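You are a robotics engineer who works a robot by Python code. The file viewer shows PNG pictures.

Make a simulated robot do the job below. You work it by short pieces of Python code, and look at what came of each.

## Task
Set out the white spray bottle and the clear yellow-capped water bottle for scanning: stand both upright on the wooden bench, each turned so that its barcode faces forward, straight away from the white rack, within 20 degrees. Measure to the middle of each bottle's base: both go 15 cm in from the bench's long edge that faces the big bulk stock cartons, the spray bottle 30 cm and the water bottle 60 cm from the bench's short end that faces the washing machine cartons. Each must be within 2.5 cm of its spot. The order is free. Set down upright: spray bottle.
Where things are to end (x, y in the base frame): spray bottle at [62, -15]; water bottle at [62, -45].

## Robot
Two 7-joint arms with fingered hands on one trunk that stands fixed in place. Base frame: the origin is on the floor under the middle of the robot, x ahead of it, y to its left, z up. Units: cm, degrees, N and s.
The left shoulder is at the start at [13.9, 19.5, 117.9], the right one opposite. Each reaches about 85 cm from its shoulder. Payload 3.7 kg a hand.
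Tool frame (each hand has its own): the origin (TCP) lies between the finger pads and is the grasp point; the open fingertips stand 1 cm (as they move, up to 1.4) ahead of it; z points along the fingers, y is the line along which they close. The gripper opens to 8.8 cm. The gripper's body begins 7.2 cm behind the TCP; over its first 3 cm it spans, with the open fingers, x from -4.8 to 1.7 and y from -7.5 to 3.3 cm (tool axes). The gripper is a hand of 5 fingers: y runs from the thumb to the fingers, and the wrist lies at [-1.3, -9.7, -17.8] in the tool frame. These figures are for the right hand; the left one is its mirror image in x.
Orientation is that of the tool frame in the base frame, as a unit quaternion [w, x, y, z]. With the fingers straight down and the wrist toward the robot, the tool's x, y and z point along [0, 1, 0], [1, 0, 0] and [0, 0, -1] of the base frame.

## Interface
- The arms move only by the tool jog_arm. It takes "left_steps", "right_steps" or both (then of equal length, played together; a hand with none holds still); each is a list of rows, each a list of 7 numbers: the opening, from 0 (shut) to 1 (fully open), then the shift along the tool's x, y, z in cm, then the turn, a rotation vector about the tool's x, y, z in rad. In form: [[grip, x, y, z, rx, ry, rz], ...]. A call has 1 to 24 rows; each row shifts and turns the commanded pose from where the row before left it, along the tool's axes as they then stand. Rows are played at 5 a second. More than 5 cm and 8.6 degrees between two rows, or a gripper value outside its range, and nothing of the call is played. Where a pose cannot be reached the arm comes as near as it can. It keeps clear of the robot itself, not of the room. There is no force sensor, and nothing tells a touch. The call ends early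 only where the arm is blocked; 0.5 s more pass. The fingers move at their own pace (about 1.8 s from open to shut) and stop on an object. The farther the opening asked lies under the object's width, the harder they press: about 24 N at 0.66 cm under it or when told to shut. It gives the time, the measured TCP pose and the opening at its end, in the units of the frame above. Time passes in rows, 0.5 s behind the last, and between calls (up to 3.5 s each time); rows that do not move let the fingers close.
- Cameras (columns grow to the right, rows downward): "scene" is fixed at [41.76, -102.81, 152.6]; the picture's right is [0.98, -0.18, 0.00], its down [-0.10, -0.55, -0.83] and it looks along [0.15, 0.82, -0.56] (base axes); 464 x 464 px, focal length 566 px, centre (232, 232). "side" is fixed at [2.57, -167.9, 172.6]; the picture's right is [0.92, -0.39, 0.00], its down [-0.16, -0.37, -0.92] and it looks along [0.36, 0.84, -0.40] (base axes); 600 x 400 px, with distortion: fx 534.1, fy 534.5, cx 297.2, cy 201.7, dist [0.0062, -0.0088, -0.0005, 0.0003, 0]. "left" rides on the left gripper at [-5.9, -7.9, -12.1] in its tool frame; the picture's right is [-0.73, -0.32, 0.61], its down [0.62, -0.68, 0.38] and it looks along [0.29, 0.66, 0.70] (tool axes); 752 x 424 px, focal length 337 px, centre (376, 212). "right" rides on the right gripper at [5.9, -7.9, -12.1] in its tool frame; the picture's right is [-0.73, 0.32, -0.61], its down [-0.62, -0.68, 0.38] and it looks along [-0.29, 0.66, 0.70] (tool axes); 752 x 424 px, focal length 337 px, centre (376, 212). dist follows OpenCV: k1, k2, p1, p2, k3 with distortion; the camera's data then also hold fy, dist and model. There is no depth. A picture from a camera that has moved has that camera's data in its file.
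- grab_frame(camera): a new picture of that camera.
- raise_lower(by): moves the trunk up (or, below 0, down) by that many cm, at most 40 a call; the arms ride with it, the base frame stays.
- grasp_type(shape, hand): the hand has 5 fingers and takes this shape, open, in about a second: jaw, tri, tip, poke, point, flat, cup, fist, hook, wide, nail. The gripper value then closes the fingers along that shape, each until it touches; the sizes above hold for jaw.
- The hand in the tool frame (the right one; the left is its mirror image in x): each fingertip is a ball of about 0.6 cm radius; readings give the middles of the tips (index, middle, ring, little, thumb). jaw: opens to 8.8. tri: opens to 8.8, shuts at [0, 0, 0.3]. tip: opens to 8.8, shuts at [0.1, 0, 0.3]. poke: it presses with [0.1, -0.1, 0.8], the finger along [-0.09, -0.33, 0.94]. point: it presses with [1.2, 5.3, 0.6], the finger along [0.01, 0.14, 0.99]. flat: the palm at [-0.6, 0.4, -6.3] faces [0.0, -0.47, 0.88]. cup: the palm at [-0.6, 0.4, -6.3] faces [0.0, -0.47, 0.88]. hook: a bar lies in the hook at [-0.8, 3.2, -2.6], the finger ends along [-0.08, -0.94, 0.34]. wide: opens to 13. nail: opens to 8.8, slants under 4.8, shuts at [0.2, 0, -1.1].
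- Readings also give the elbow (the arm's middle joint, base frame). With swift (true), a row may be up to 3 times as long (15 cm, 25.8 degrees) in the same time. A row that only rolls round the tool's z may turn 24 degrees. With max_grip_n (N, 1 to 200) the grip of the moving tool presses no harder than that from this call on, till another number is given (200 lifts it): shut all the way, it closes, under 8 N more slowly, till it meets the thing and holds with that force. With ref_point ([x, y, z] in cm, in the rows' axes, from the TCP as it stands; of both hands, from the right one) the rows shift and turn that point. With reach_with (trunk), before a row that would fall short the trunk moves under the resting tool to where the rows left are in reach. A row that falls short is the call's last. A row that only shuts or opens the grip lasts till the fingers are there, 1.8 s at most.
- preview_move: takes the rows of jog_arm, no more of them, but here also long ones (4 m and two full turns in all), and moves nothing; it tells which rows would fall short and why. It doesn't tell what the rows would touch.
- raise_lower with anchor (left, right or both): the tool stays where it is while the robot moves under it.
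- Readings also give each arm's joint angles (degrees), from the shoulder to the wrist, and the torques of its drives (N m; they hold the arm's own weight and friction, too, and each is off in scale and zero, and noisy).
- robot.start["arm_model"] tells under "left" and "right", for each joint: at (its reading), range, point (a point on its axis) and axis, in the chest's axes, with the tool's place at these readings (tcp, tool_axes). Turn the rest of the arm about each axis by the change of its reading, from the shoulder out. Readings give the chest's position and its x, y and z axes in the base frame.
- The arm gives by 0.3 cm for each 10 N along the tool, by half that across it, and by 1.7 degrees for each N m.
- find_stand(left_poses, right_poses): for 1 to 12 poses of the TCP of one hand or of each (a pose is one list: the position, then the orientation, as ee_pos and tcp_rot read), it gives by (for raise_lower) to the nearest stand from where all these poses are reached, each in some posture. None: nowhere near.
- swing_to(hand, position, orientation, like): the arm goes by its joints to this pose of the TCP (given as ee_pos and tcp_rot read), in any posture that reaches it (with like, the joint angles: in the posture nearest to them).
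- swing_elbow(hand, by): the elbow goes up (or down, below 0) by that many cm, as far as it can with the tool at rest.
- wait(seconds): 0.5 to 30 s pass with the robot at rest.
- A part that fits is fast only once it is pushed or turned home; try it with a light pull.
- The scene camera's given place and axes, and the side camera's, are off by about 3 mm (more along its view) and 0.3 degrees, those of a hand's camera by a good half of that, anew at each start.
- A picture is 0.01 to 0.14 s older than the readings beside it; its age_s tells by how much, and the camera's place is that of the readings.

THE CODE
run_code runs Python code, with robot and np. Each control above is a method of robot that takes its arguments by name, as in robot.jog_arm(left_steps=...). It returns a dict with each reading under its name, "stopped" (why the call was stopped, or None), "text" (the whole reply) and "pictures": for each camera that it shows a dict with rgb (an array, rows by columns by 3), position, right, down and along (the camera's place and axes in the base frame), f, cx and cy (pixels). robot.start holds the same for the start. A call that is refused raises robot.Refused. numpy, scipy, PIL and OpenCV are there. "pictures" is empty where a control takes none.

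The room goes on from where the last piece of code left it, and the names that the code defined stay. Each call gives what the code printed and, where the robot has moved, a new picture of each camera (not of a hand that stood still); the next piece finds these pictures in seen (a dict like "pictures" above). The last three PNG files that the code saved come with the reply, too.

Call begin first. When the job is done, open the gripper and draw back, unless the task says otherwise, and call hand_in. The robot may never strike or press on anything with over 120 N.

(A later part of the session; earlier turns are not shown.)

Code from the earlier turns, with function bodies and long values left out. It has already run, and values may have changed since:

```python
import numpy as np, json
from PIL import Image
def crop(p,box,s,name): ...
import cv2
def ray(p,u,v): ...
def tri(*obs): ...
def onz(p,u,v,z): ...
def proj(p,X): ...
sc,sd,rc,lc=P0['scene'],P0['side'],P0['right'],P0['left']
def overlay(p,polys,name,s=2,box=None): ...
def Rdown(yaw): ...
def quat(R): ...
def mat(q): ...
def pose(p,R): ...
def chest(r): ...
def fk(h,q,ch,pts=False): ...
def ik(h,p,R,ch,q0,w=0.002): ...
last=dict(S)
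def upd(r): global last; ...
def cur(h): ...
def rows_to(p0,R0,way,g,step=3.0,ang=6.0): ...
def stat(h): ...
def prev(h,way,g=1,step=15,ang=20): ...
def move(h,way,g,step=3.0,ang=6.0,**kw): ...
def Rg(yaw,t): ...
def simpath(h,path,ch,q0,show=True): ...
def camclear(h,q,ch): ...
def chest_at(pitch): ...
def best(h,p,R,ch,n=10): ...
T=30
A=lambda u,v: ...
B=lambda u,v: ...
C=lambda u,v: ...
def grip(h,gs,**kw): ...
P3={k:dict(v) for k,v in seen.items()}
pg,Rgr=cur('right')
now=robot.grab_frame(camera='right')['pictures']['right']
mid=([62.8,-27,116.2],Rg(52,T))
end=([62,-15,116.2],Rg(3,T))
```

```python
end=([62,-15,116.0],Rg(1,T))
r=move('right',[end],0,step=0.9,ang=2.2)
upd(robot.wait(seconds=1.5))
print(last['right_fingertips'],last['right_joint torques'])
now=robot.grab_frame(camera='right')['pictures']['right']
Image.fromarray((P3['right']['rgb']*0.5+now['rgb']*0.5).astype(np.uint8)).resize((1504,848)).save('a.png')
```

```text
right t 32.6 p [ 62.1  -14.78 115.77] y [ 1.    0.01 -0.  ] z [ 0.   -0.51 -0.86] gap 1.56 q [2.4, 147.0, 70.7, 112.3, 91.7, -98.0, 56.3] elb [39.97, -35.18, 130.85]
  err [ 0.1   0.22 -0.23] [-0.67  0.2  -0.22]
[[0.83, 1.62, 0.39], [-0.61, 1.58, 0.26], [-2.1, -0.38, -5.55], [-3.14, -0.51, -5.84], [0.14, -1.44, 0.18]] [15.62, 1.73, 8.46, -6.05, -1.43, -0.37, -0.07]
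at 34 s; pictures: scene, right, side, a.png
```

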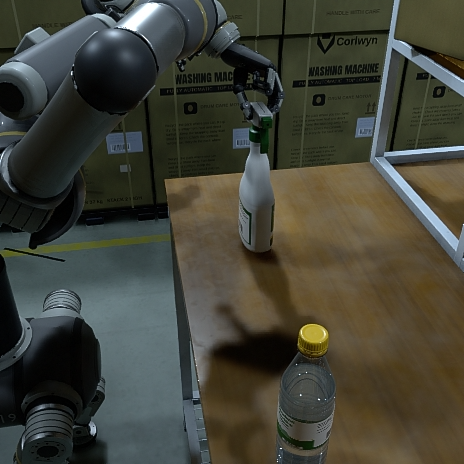

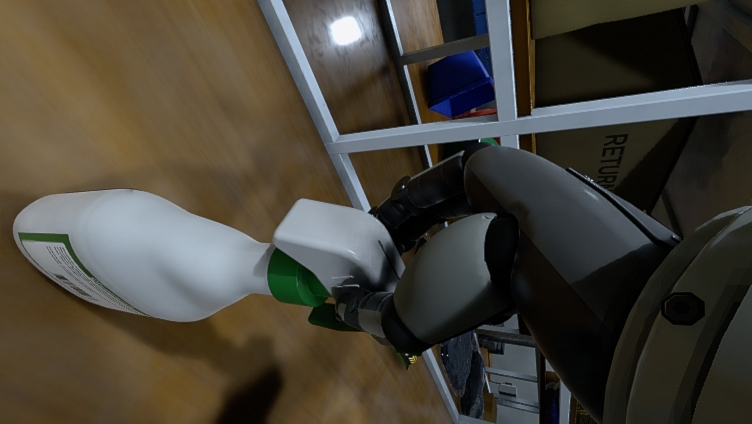

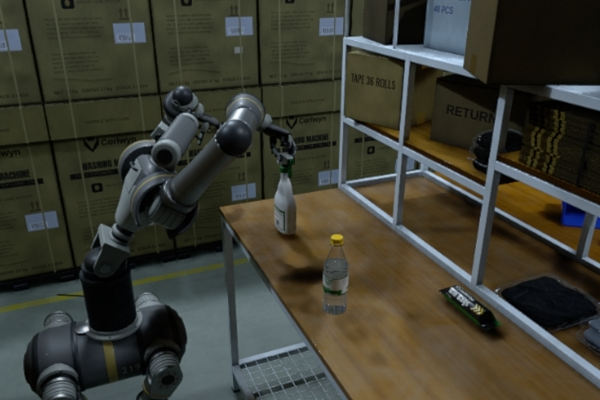

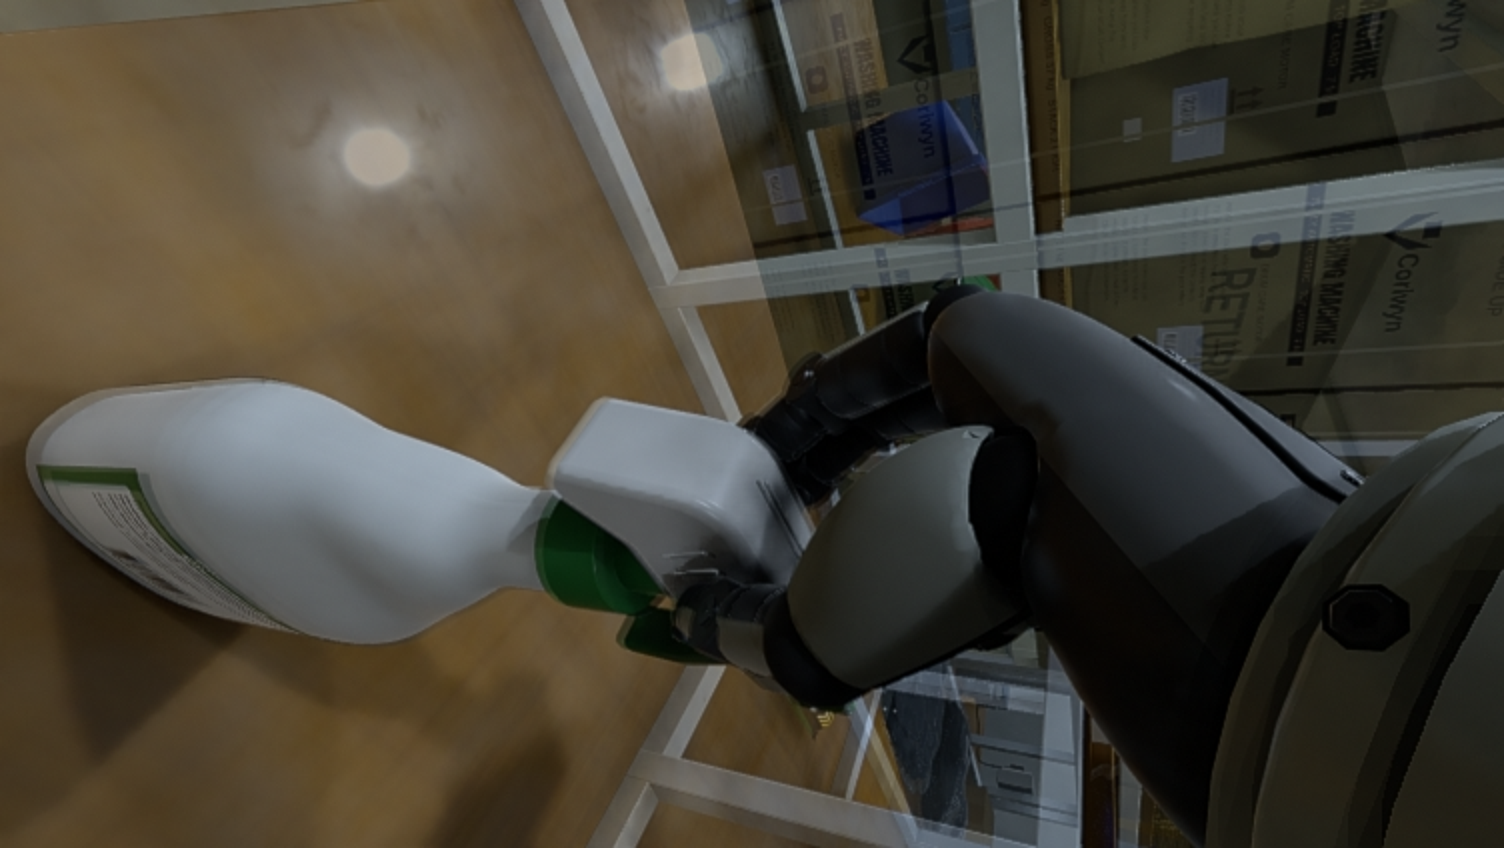

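```python
r=move('right',[([62,-15,114.4],Rg(1,T))],0,step=0.35);print(last['right_joint torques'])
r=move('right',[([62,-15,113.8],Rg(1,T))],0,step=0.15);print(last['right_joint torques'],last['right_fingertips'])
now=robot.grab_frame(camera='right')['pictures']['right']
Image.fromarray((P3['right']['rgb']*0.5+now['rgb']*0.5).astype(np.uint8)).resize((1504,848)).save('a.png')
```

```text
right t 35.6 p [ 62.09 -15.02 114.35] y [1.   0.02 0.  ] z [ 0.01 -0.5  -0.87] gap 1.52 q [1.8, 145.9, 69.9, 114.7, 90.7, -96.6, 58.4] elb [39.96, -35.94, 130.49]
  err [ 0.09 -0.02 -0.05] [ 0.16 -0.26 -0.09]
[15.78, 2.39, 8.54, -6.01, -1.41, -0.46, -0.07]
right t 36.4 p [ 61.96 -15.06 114.28] y [1.   0.01 0.  ] z [ 0.01 -0.5  -0.87] gap 1.52 q [1.8, 145.9, 69.8, 115.4, 90.6, -96.4, 59.1] elb [39.92, -35.83, 130.45]
  err [-0.04 -0.06  0.48] [ 0.18 -0.28 -0.17]
[12.99, 2.2, 6.88, -4.82, -1.02, -0.16, -0.01] [[1.05, 1.51, 0.35], [-0.61, 1.58, 0.26], [-2.1, -0.38, -5.55], [-3.14, -0.51, -5.84], [-0.03, -1.52, 0.19]]
at 36 s; pictures: scene, right, side, a.png
```

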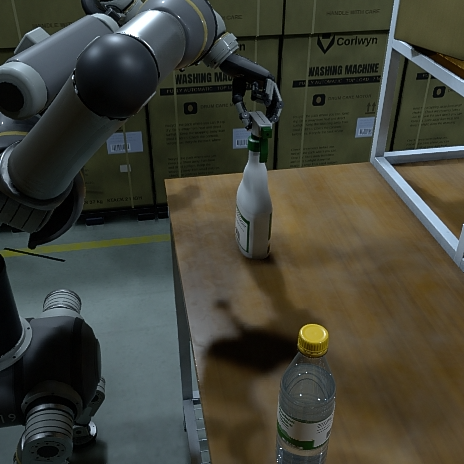

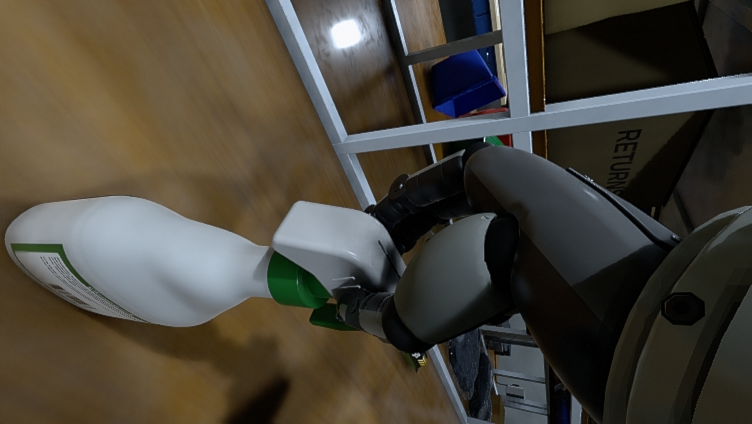

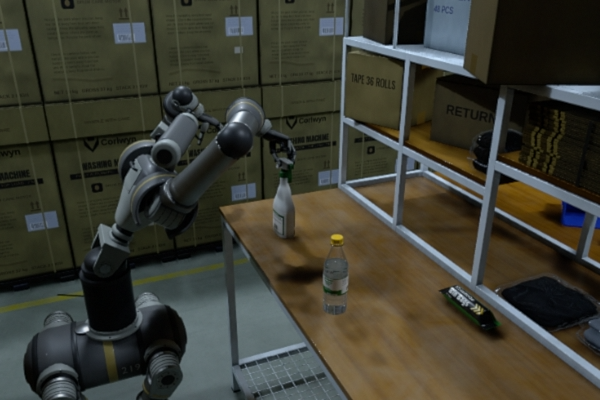

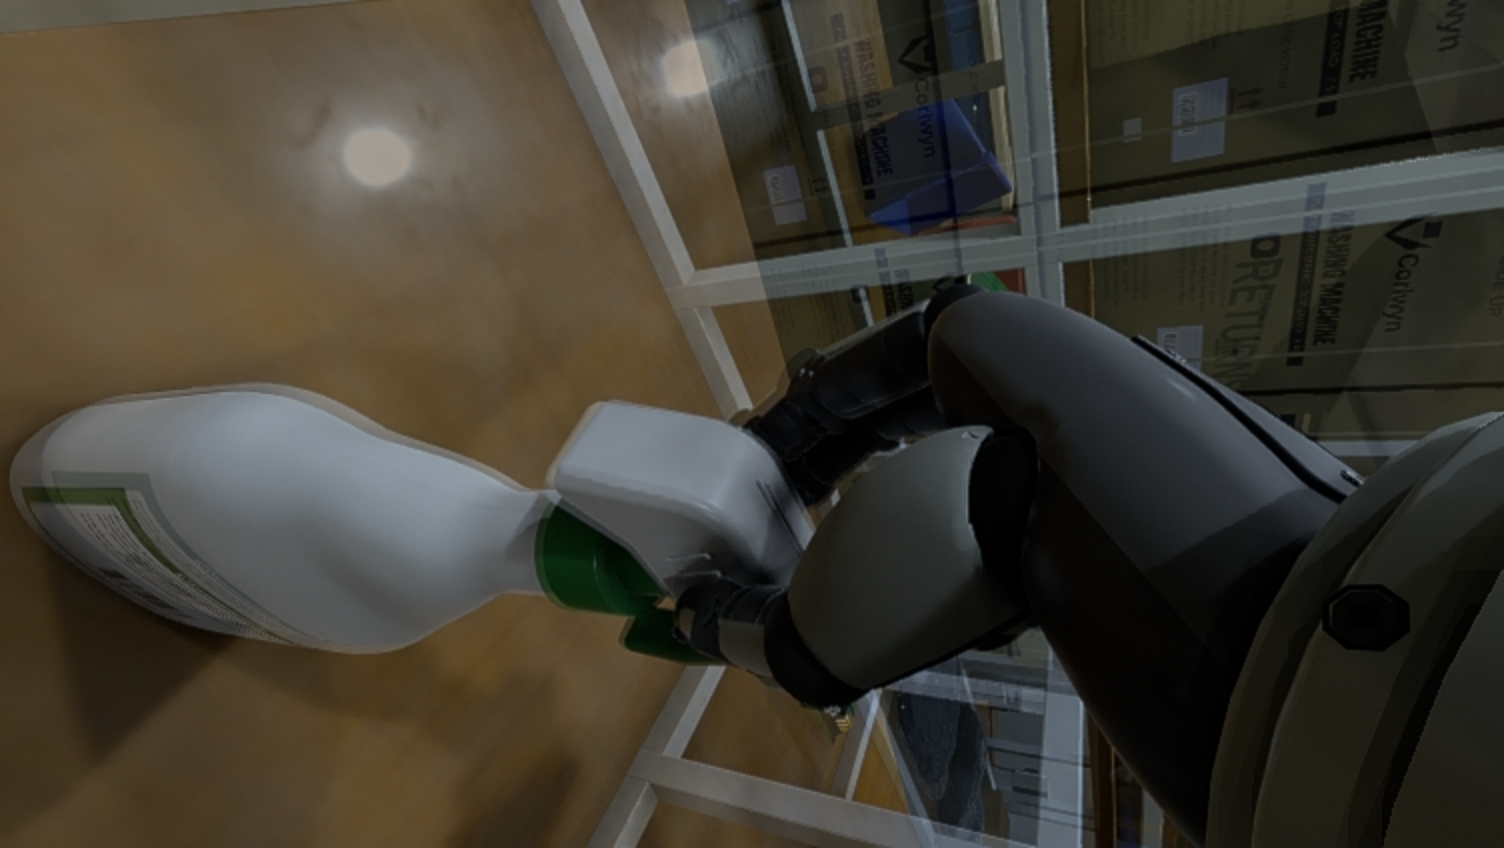

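```python
def ell(c,a,b,z,yaw=0):
    t=np.linspace(0,2*np.pi,50);y=np.radians(yaw);x0,y0=a*np.cos(t),b*np.sin(t)
    return np.c_[c[0]+x0*np.cos(y)-y0*np.sin(y),c[1]+x0*np.sin(y)+y0*np.cos(y),np.full(50,z)]
def spraymodel(c,yaw): return [(ell(c,4.7,2.7,88.7,yaw),(255,0,0)),(ell(c,4.7,2.7,99,yaw),(255,0,0)),(ell(c,1.5,1.5,110,yaw),(255,255,0)),(np.array([[c[0],c[1],88.5],[c[0],c[1],116]]),(0,255,255))]
overlay(sc,spraymodel((63.7,-39.05),10),'a.png',5,(250,165,360,355))
overlay(seen['scene'],spraymodel((62,-15),-90),'b.png',6,(215,100,300,275))
overlay(seen['right'],spraymodel((62,-15),-90),'c.png',3,(0,170,420,360))
```

```text
at 36 s; pictures: a.png, b.png, c.png
```

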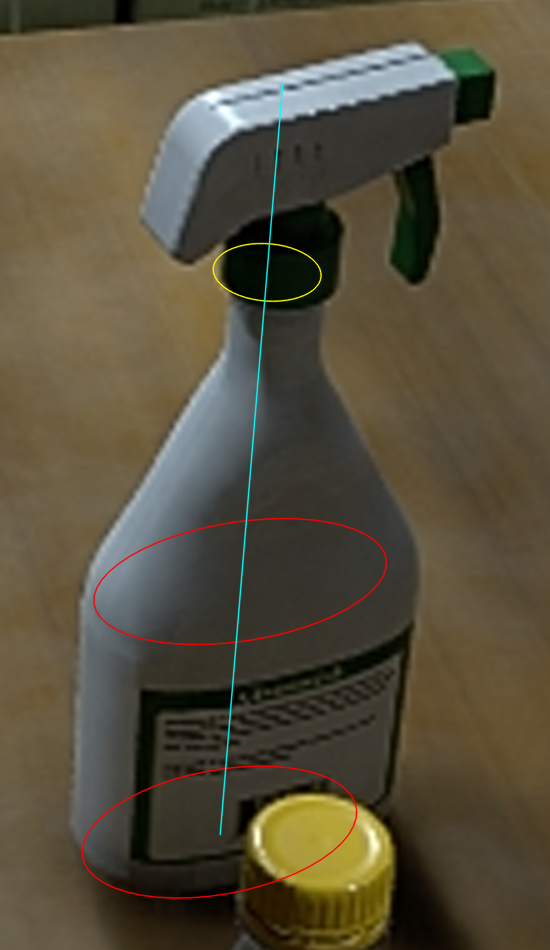

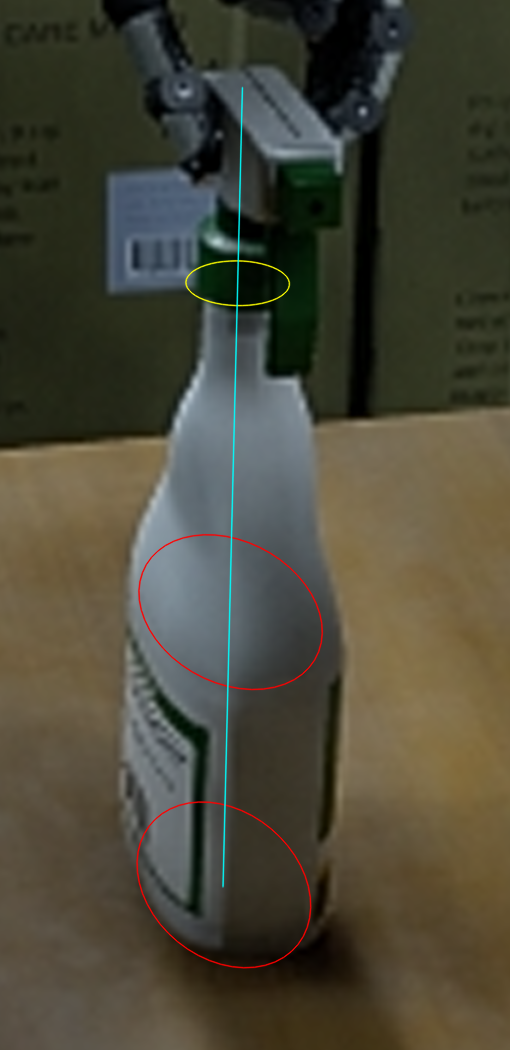

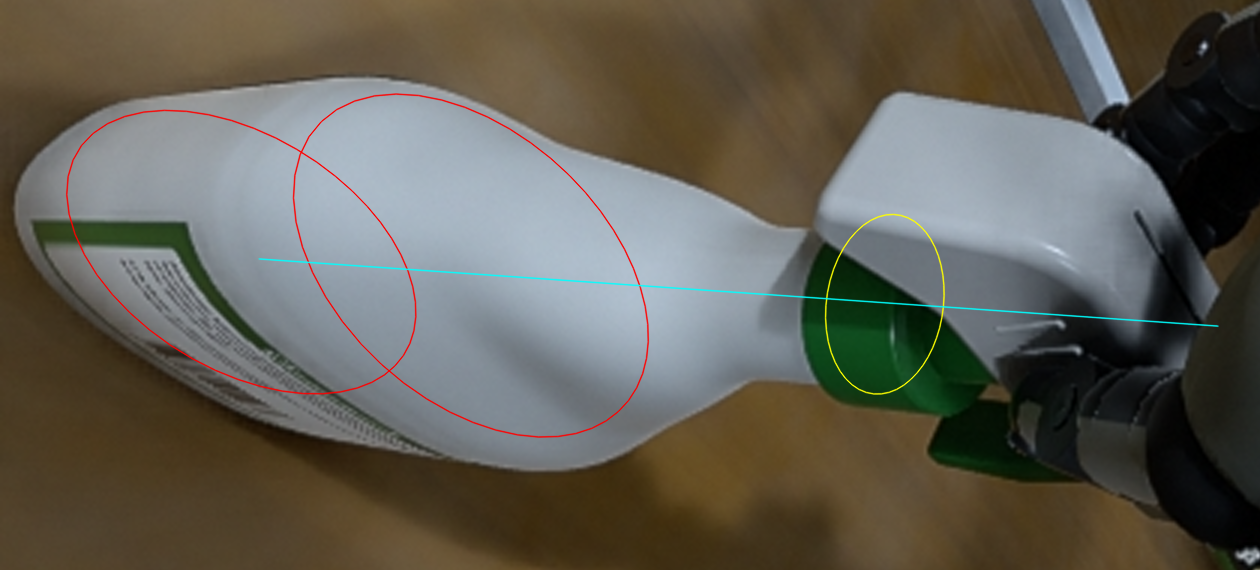

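```python
grip('right',[0.12,0.16,0.19,0.22,0.25,0.28,0.32,0.4,0.5,0.6,0.75,0.75])
```

```text
right t 40.4 p [ 61.89 -14.99 114.  ] y [1.   0.01 0.  ] z [ 0.01 -0.5  -0.87] gap 6.65 q [1.7, 145.9, 69.7, 115.7, 90.6, -96.3, 59.4] elb [40.14, -35.94, 130.41]
[[0.71, 3.87, 0.43], [-0.81, 3.8, 0.48], [-2.16, -0.59, -4.71], [-2.97, -0.72, -5.25], [-0.08, -4.0, 0.31]] [12.19, 2.24, 6.53, -4.52, -0.54, -0.12, 0.01]
at 40 s; pictures: scene, right, side
```

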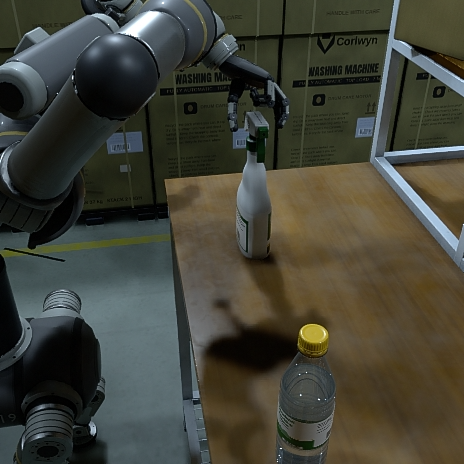

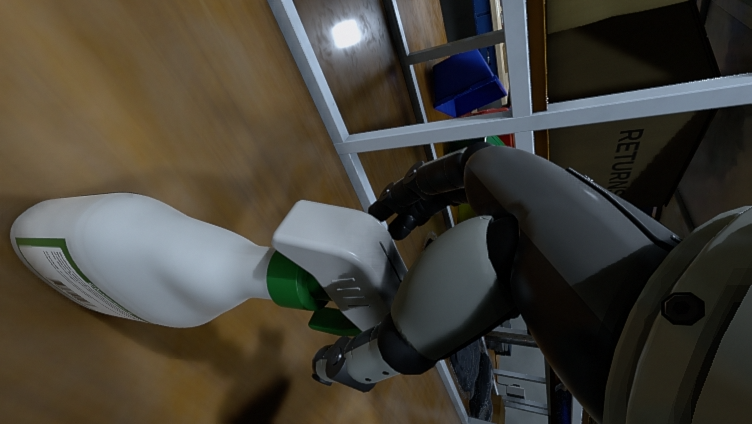

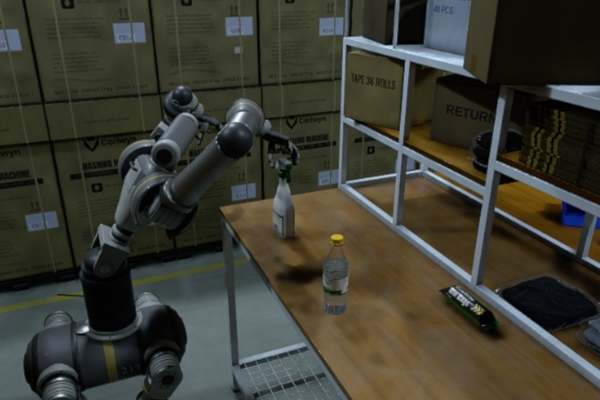

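```python
prev('right',[([62,-15,120],Rg(1,20)),([59,-25,121],Rg(10,0))],g=0.75,step=30,ang=25)
r=move('right',[([62,-15,120],Rg(1,20))],0.75,step=1.5,ang=3)
def unwrap(p,c,rad,z0,z1,a0=-180,a1=180,s=3,zs=50):
    aa=np.radians(np.arange(a0,a1,1/s));zz=np.arange(z1,z0,-1/zs)
    A_,Z=np.meshgrid(aa,zz);X=np.c_[c[0]+rad*np.cos(A_).ravel(),c[1]+rad*np.sin(A_).ravel(),Z.ravel()]
    uv=(proj(p,X)-0.5).astype(np.float32).reshape(*A_.shape,2)
    im=cv2.remap(p['rgb'],uv[...,0],uv[...,1],cv2.INTER_CUBIC)
    v=p['position'][:2]-np.array(c[:2]);vis=(np.cos(A_)*v[0]+np.sin(A_)*v[1])>rad
    im=(np.clip(im*1.6,0,255)*vis[...,None]).astype(np.uint8).copy()
    for a in range(int(np.ceil(a0/30)*30),a1,30):
        x=int((a-a0)*s);cv2.line(im,(x,0),(x,12),(255,0,0),1);cv2.putText(im,str(a),(x+2,24),0,0.45,(255,255,0),1)
    return im
def watermodel(c,rad=3.2): return [(ell(c,rad,rad,z),(255,0,0)) for z in(88.5,95,100)]+[(ell(c,1.55,1.55,z),(0,255,255)) for z in(108.3,110)]
overlay(sc,watermodel((58.46,-60.96)),'a.png',7,(265,315,350,464))
Image.fromarray(np.vstack([unwrap(sc,(58.46,-60.96),3.2,93,102,-270,90),unwrap(sd,(58.46,-60.96),3.2,93,102,-270,90),unwrap(rc,(58.2,-61.2),3.2,93,102,-270,90)])).save('b.png')
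```

```text
2 every row is in reach
right fingertips at the last pose, as now bent (base frame): [[62.8, -23.7, 120.6], [63.0, -25.2, 120.6], [58.9, -27.3, 125.7], [59.0, -28.2, 126.2], [55.2, -25.9, 120.7]]
right t 41.8 p [ 61.94 -15.16 119.99] y [ 1.    0.02 -0.  ] z [ 0.   -0.35 -0.94] gap 6.67 q [3.6, 143.1, 74.7, 106.2, 96.9, -96.2, 52.8] elb [38.58, -37.57, 130.49]
  err [-0.06 -0.16 -0.01] [-0.38  0.24  0.36]
at 42 s; pictures: scene, right, side, a.png, b.png
```

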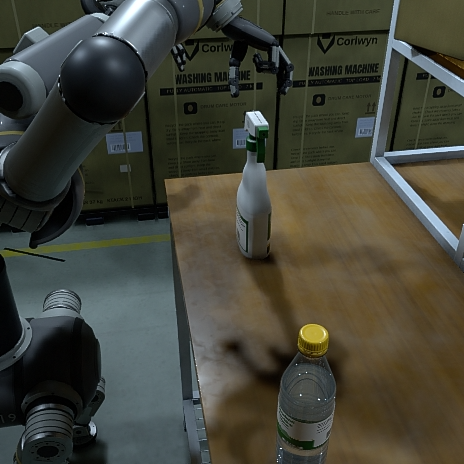

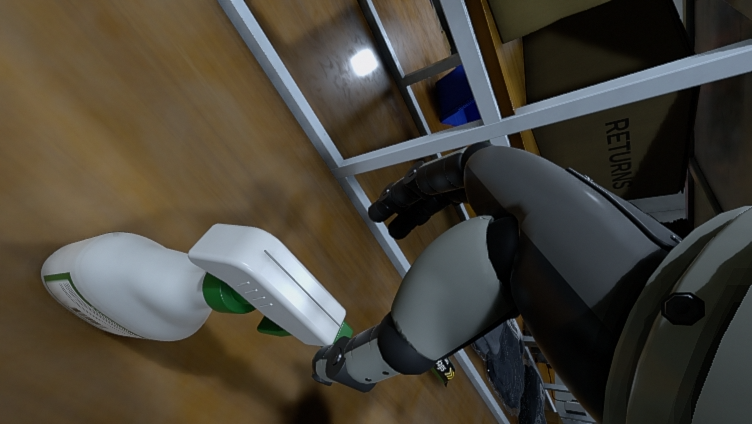

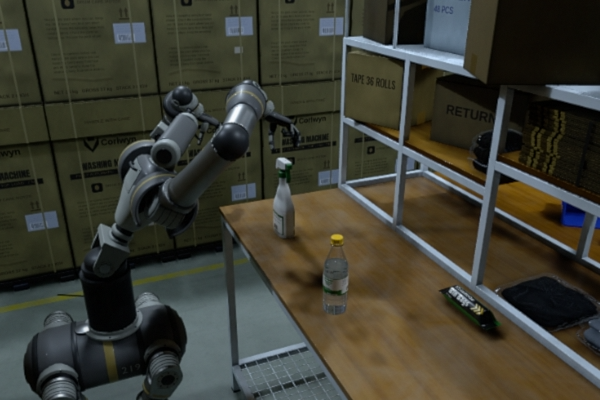

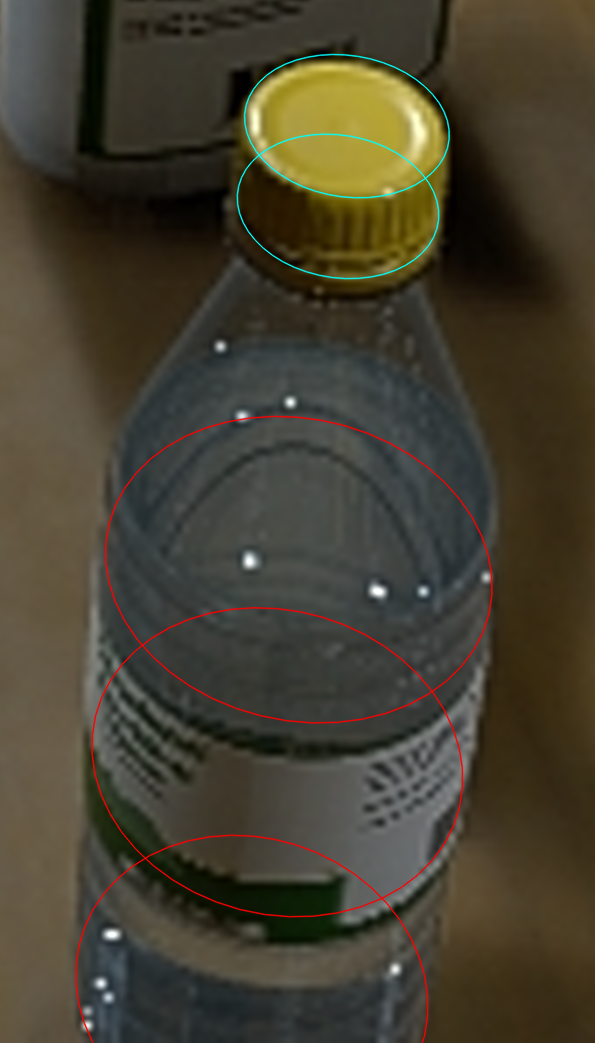

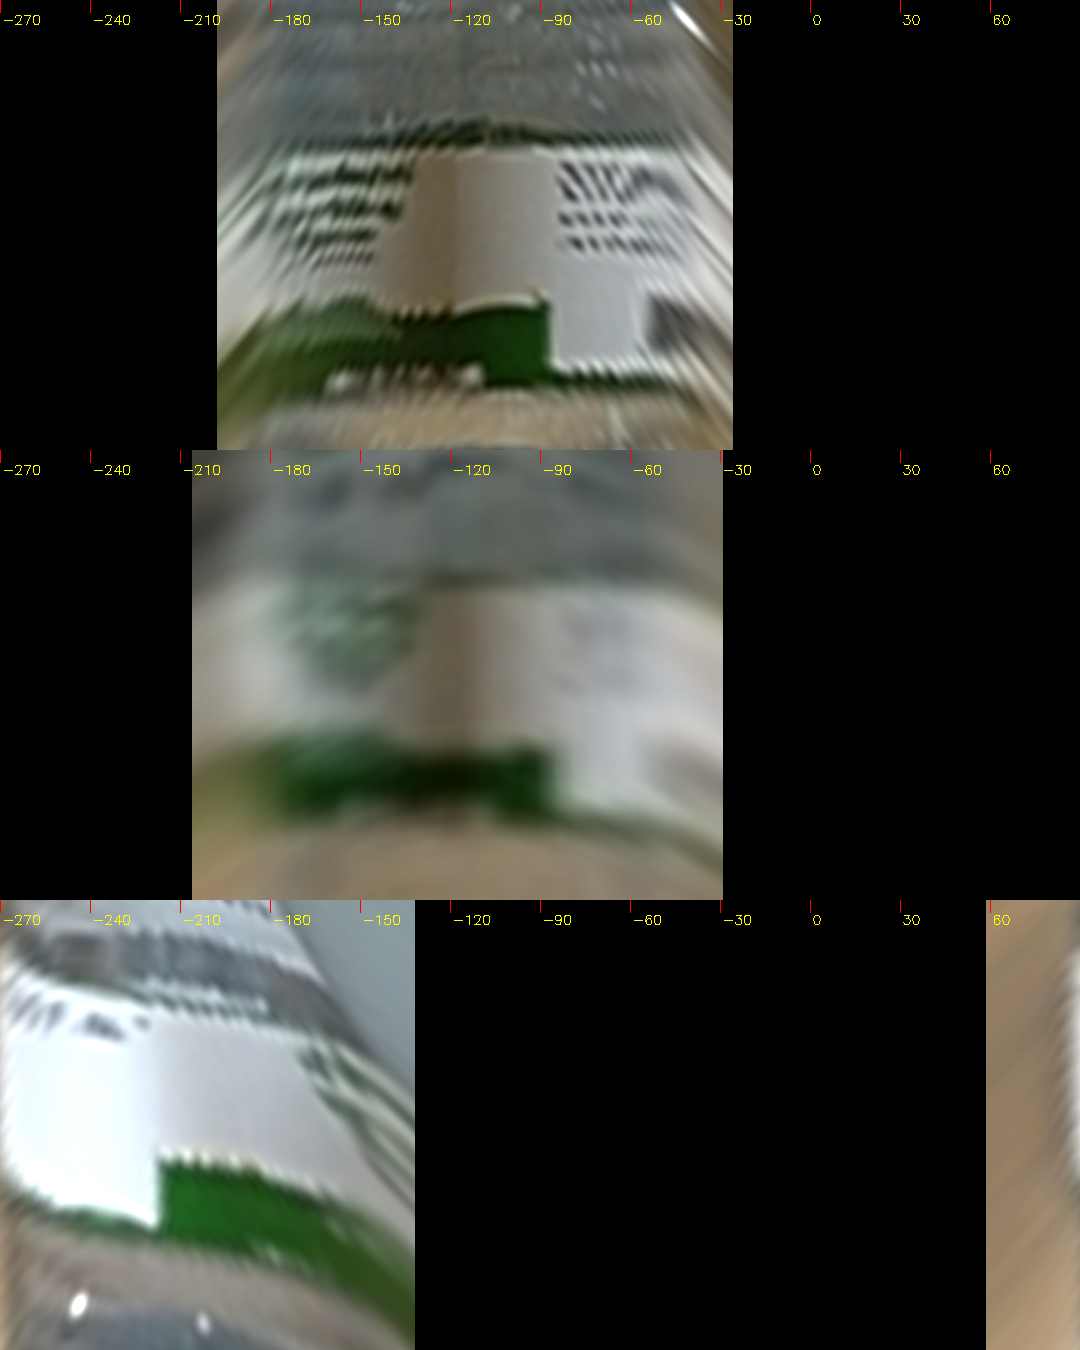

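```python
P5={k:dict(v) for k,v in seen.items()}
ch=chest(last)
W0=np.array([58.2,-61.1]);W1=np.array([62.,-45.])
def sim2(path,q0):
    for (p,R),(q,e) in zip(path,simpath('right',path,ch,q0,False)):
        P=fk('right',q,ch,True)[2];print(np.round(p,1),'yaw %4.0f'%np.degrees(np.arctan2(R[1,1],R[0,1])),'e %.2f'%e,np.round(q),'elb',np.round(P[3]),'cam %.1f'%camclear('right',q,ch)[0])
path=[([59,-25,121],Rg(10,0)),([57,-40,120],Rg(10,0)),([57,-52,117],Rg(10,0)),([*W0,115],Rg(10,0)),([*W0,109.4],Rg(10,0))]
path+=[([*(W0+(W1-W0)*s),111.4],Rg(10-70*s,0)) for s in np.linspace(0,1,5)]+[([*W1,109.4],Rg(-60,0)),([*W1,114],Rg(-60,0))]
path+=[([*W1,114],Rg(a,0)) for a in(-30,0,25,45)]+[([*W1,109.4],Rg(45,0))]+[([*W1,111],Rg(a,0)) for a in(45,15,-15,-40)]
sim2(path,last['right_joint angles'])
prev('right',path[:5]+path[9:12],g=0.75,step=30,ang=25)
```

```text
[ 59 -25 121] yaw   10 e 0.00 [  4. 118.  79. 108. 106. -90.  37.] elb [ 33. -48. 122.] cam 8.9
[ 57 -40 120] yaw   10 e 0.00 [  6. 102.  79.  99. 102. -99.  15.] elb [ 28. -51. 116.] cam 9.3
[ 57 -52 117] yaw   10 e 0.00 [   5.   96.   78.   84.   97. -100.   -6.] elb [ 26. -52. 113.] cam 8.6
[ 58.2 -61.1 115. ] yaw   10 e 0.00 [  1. 100.  76.  63.  97. -97. -25.] elb [ 28. -52. 114.] cam 7.5
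[ 58.2 -61.1 109.4] yaw   10 e 0.00 [ -1.  93.  74.  71.  97. -91. -24.] elb [ 26. -53. 110.] cam 7.9
[ 58.2 -61.1 111.4] yaw   10 e 0.00 [ -0.  95.  75.  69.  97. -93. -24.] elb [ 27. -52. 111.] cam 7.8
[ 59.2 -57.1 111.4] yaw   -7 e 0.00 [  0.  92.  75.  85.  86. -92.   3.] elb [ 26. -53. 110.] cam 9.1
[ 60.1 -53.  111.4] yaw  -25 e 0.00 [ -0.  94.  74.  96.  77. -95.  30.] elb [ 26. -52. 111.] cam 9.2
[ 61.  -49.  111.4] yaw  -42 e 0.00 [  -2.   99.   72.  103.   72. -102.   55.] elb [ 28. -52. 113.] cam 8.7
[ 62.  -45.  111.4] yaw  -60 e 0.00 [  -4.  107.   71.  105.   71. -111.   78.] elb [ 31. -50. 116.] cam 8.3
[ 62.  -45.  109.4] yaw  -60 e 0.00 [  -6.  106.   70.  107.   70. -109.   80.] elb [ 31. -51. 115.] cam 8.2
[ 62. -45. 114.] yaw  -60 e 0.00 [  -2.  110.   71.  101.   73. -112.   76.] elb [ 32. -50. 117.] cam 8.5
[ 62. -45. 114.] yaw  -30 e 0.00 [ -1. 103.  74. 102.  79. -99.  48.] elb [ 29. -51. 115.] cam 8.8
[ 62. -45. 114.] yaw    0 e 0.00 [ -2.  99.  76.  97.  92. -90.  16.] elb [ 28. -52. 113.] cam 9.3
[ 62. -45. 114.] yaw   25 e 0.00 [ -5. 101.  77.  88. 107. -89. -12.] elb [ 29. -52. 114.] cam 8.7
[ 62. -45. 114.] yaw   45 e 0.00 [ -8. 104.  78.  79. 118. -94. -34.] elb [ 31. -51. 115.] cam 7.1
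[ 62.  -45.  109.4] yaw   45 e 0.00 [-11.  99.  76.  85. 117. -89. -35.] elb [ 29. -52. 112.] cam 7.4
[ 62. -45. 111.] yaw   45 e 0.00 [-10. 101.  77.  83. 118. -91. -34.] elb [ 30. -52. 113.] cam 7.3
[ 62. -45. 111.] yaw   15 e 0.00 [ -7.  96.  78.  96. 100. -86.  -1.] elb [ 28. -52. 112.] cam 9.2
[ 62. -45. 111.] yaw  -15 e 0.00 [ -6.  97.  77. 104.  83. -91.  33.] elb [ 28. -52. 112.] cam 9.1
[ 62. -45. 111.] yaw  -40 e 0.00 [  -6.  102.   76.  107.   74. -102.   59.] elb [ 29. -51. 114.] cam 8.5
10 every row is in reach
right fingertips at the last pose, as now bent (base frame): [[64.6, -47.9, 113.4], [63.4, -48.6, 113.4], [60.0, -45.4, 118.6], [59.1, -45.8, 119.1], [60.0, -41.5, 113.7]]
at 42 s; pictures: scene, side
```

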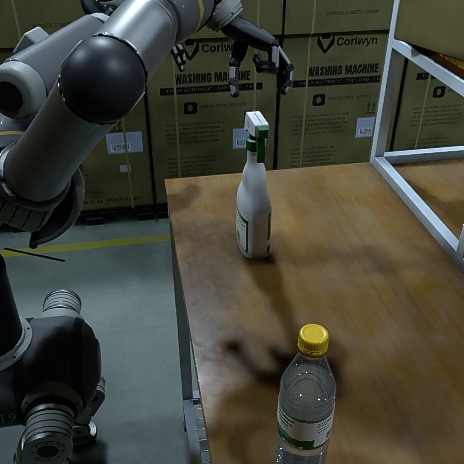

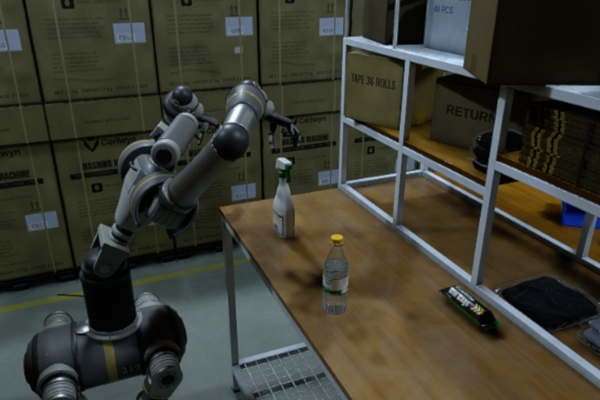

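```python
r=move('right',[([59,-25,121],Rg(10,0)),([56,-40,120],Rg(10,0))],0.75)
r=move('right',[([55,-60,117],Rg(10,0))],0.75)
Pb=robot.grab_frame(camera='right')['pictures']['right']
r=move('right',[([*W0,114.5],Rg(10,0))],0.75,step=1.5)
Pc=robot.grab_frame(camera='right')['pictures']['right']
overlay(Pb,watermodel(W0),'a.png',2);overlay(Pc,watermodel(W0),'b.png',2)
```

```text
right t 44.4 p [ 56.12 -39.96 119.85] y [ 0.99  0.17 -0.  ] z [-0.  0. -1.] gap 6.67 q [6.4, 101.2, 79.6, 100.9, 102.7, -99.4, 15.7] elb [27.2, -51.57, 115.16]
  err [ 0.12  0.04 -0.15] [ 0.22  0.26 -0.18]
right t 46.3 p [ 54.76 -59.94 117.11] y [0.98 0.18 0.  ] z [ 0. -0. -1.] gap 6.67 q [9.3, 96.9, 74.8, 68.7, 94.8, -102.7, -21.8] elb [26.37, -52.39, 112.97]
  err [-0.24  0.06  0.11] [-0.06 -0.25  0.14]
right t 48.2 p [ 58.25 -60.99 114.4 ] y [0.98 0.17 0.  ] z [ 0. -0. -1.] gap 6.67 q [6.1, 99.3, 71.2, 63.6, 97.4, -96.3, -25.1] elb [27.78, -52.07, 113.38]
  err [ 0.05  0.11 -0.1 ] [-0.07 -0.09 -0.02]
at 48 s; pictures: scene, right, side, a.png, b.png
```

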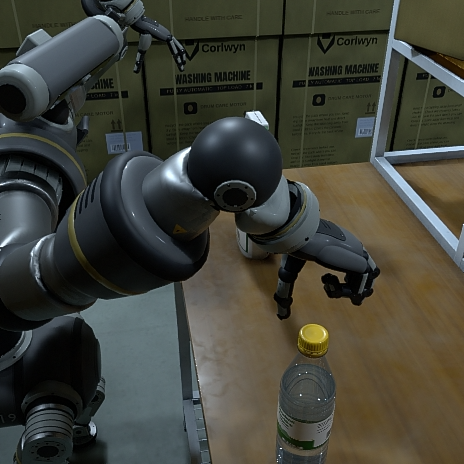

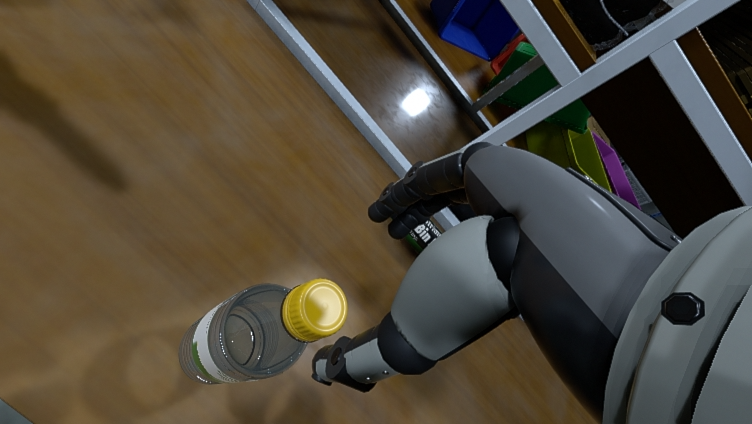

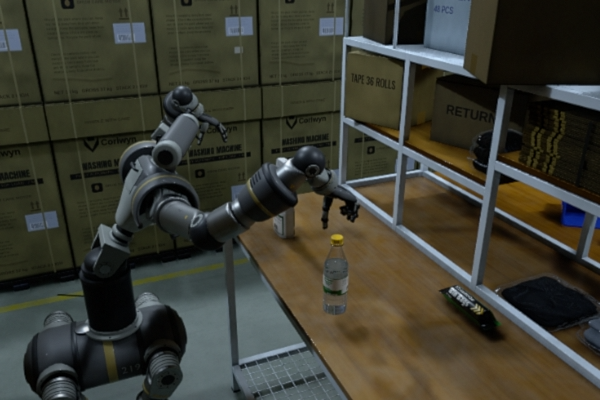

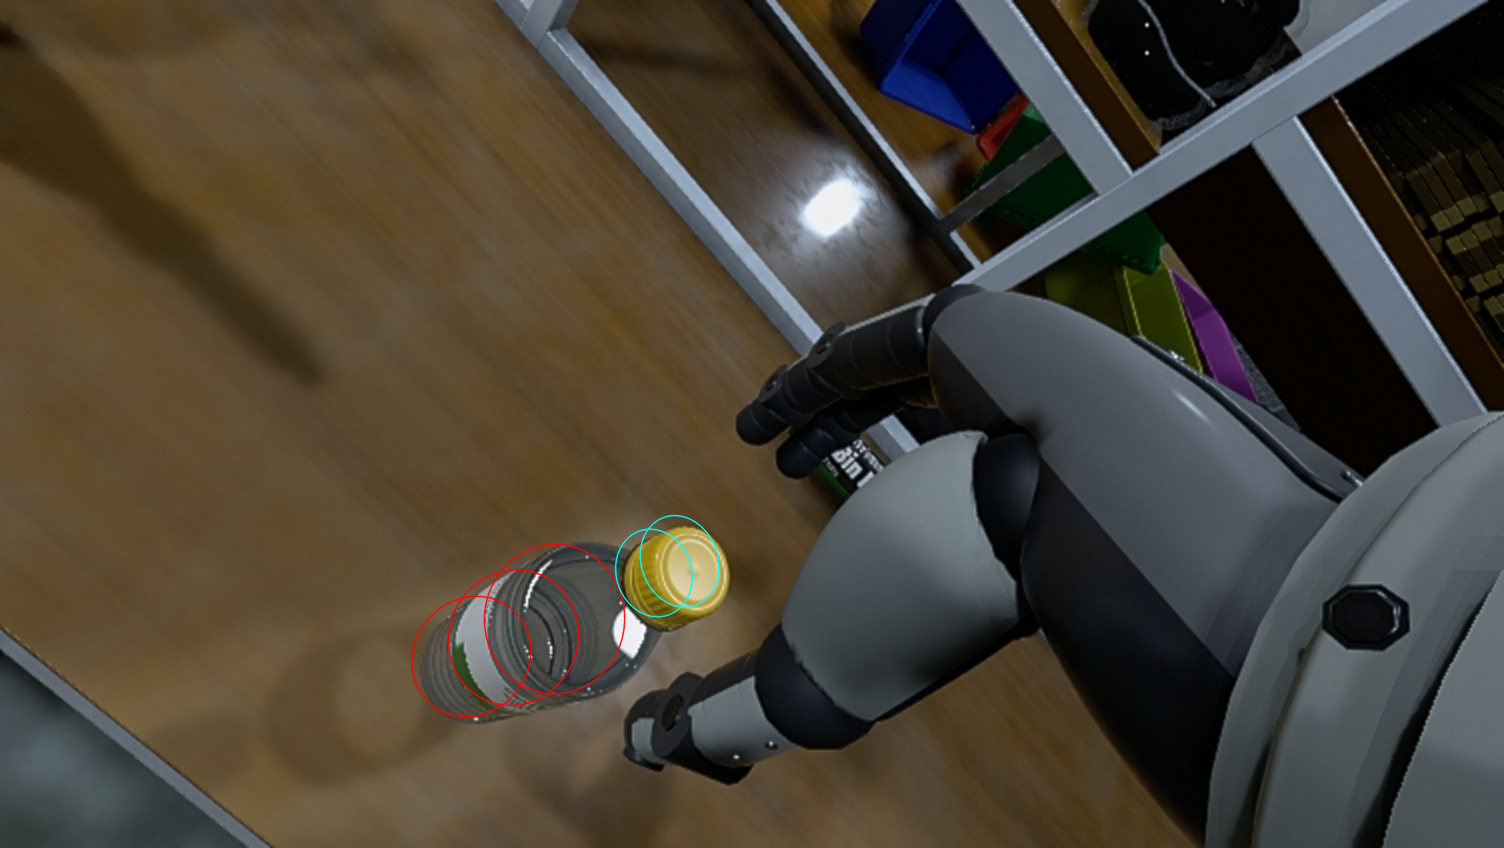

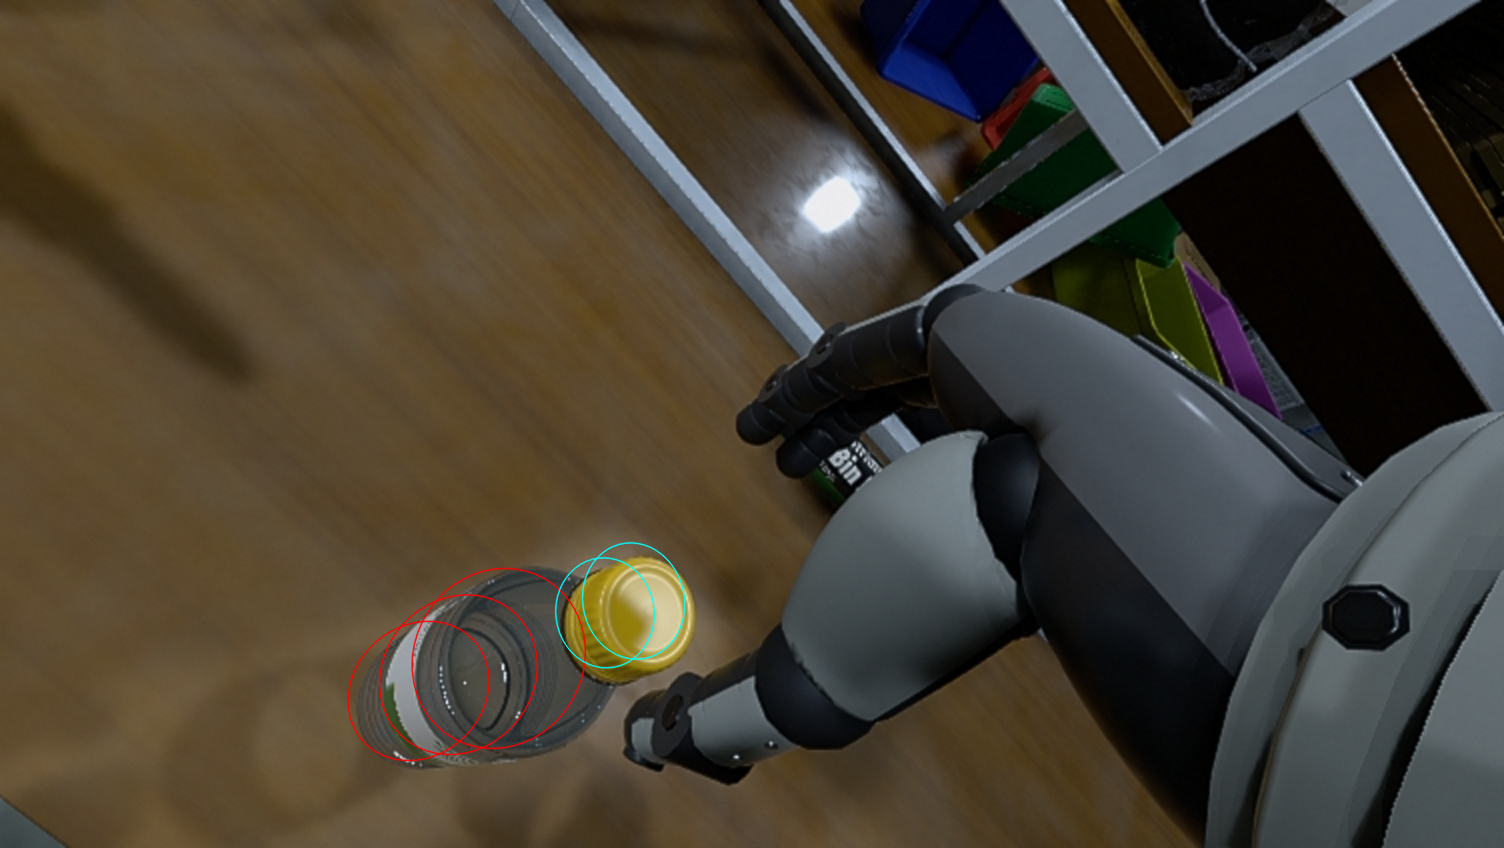

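```python
print(tri((Pb,691/2,570/2),(Pc,645/2,612/2),(sc,313.7,332.9),(sd,337,237.2)))
print(tri((Pb,691/2,570/2),(Pc,645/2,612/2)))
print(onz(Pc,645/2,612/2,110),onz(Pb,691/2,570/2,110),onz(Pc,645/2,612/2,110.3),onz(sc,313.7,332.9,110.3))
p,R=cur('right');print(proj(Pc,[p+R@np.array(f) for f in last['right_fingertips']])*2)
```

```text
(array([ 58.13, -61.49, 110.27]), array([0.09, 0.14, 0.2 , 0.14]))
(array([ 57.7 , -61.32, 110.8 ]), array([0.03, 0.03]))
[ 58.12 -61.54 110.  ] [ 58.21 -61.61 110.  ] [ 57.96 -61.45 110.3 ] [ 58.26 -61.27 110.3 ]
[[ 750.28  424.5 ]
 [ 788.82  453.82]
 [ 958.04  583.25]
 [1011.37  608.15]
 [ 652.89  733.33]]
at 48 s; pictures: none, as the robot has not moved
```

```python
W0=np.array([58.05,-61.45])
r=move('right',[([*W0,112],Rg(10,0))],0.7,step=1)
r=move('right',[([*W0,109.5],Rg(10,0))],0.7,step=0.7)
grip('right',[0.55,0.45,0.45])
```

```text
right t 49.2 p [ 58.09 -61.58 112.01] y [0.98 0.17 0.  ] z [ 0. -0. -1.] gap 6.38 q [5.4, 96.4, 70.1, 66.3, 97.2, -94.2, -25.4] elb [26.89, -52.26, 111.8]
  err [ 0.04 -0.13  0.01] [-0.07 -0.09 -0.02]
right t 51.1 p [ 58.15 -61.45 109.45] y [ 0.98  0.17 -0.01] z [-0.01 -0.   -1.  ] gap 6.4 q [4.6, 93.4, 68.6, 69.9, 96.9, -92.1, -24.8] elb [26.13, -52.62, 110.35]
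  err [ 0.1   0.   -0.05] [-0.03  0.32 -0.02]
right t 53.3 p [ 58.12 -61.46 109.46] y [ 0.98  0.17 -0.01] z [-0.01  0.   -1.  ] gap 3.95 q [4.7, 93.4, 68.7, 69.9, 96.9, -92.2, -24.8] elb [26.44, -52.29, 110.4]
[[0.71, 2.43, 0.3], [-0.81, 2.62, 0.24], [-2.11, -0.58, -4.54], [-3.11, -0.63, -5.19], [-0.03, -2.71, 0.17]] [7.1, 16.89, 7.4, 1.02, 0.18, 0.37, -0.01]
at 53 s; pictures: scene, right, side
```

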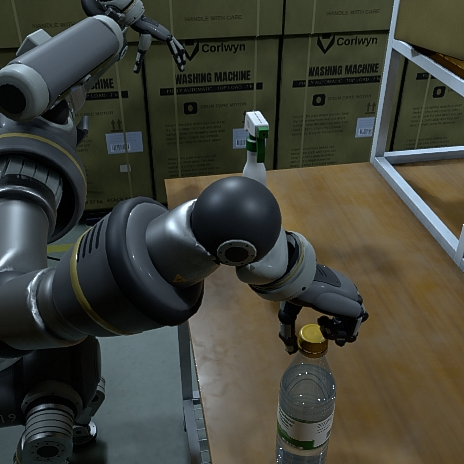

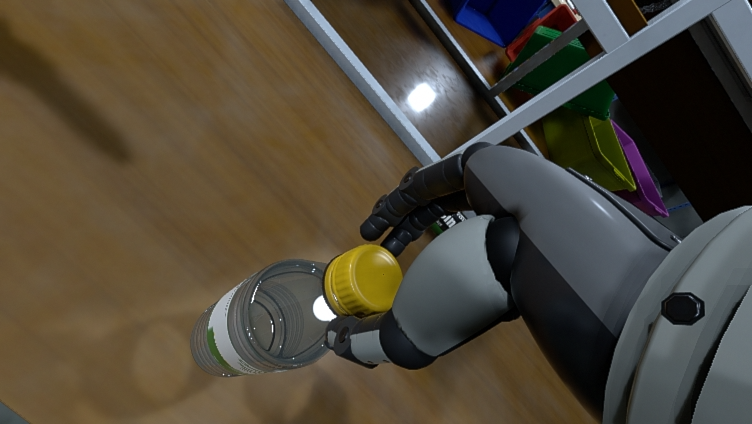

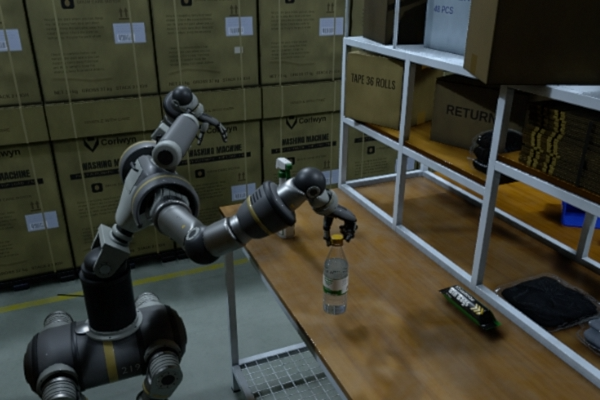

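```python
grip('right',[0.4,0.36,0.32,0.28,0.2,0,0,0])
P6=robot.grab_frame(camera='right')['pictures']['right'];pg,Rgr=cur('right')
r=move('right',[(pg+[0,0,1.8],Rgr)],0,step=0.4)
print(last['right_fingertips'],last['right_joint torques'])
def blend(P):
    now=robot.grab_frame(camera='right')['pictures']['right']
    Image.fromarray((P['rgb']*0.5+now['rgb']*0.5).astype(np.uint8)).crop((150,170,480,410)).resize((1320,960),Image.LANCZOS).save('a.png')
blend(P6)
```

```text
right t 55.5 p [ 58.11 -61.45 109.48] y [ 0.98  0.17 -0.01] z [-0.01  0.   -1.  ] gap 2.4 q [4.7, 93.4, 68.7, 69.9, 96.9, -92.2, -24.8] elb [26.16, -52.45, 110.63]
[[0.67, 2.01, 0.31], [-0.71, 1.91, 0.26], [-2.09, -0.4, -5.36], [-2.94, -0.59, -5.83], [-0.01, -1.66, 0.12]] [7.08, 16.95, 7.26, 1.08, 0.22, 0.39, -0.01]
right t 56.8 p [ 58.25 -61.52 111.34] y [ 0.98  0.17 -0.01] z [-0.01  0.   -1.  ] gap 2.29 q [5.8, 95.6, 69.0, 67.3, 97.2, -93.9, -25.1] elb [26.82, -52.18, 111.39]
  err [ 0.14 -0.07  0.06] [0. 0. 0.]
[[0.86, 2.0, 0.36], [-0.81, 1.82, 0.37], [-2.03, -0.46, -5.5], [-3.1, -0.56, -5.85], [-0.01, -1.66, 0.12]] [8.59, 18.68, 8.39, 1.14, 0.45, 0.77, 0.05]
at 57 s; pictures: scene, right, side, a.png
```

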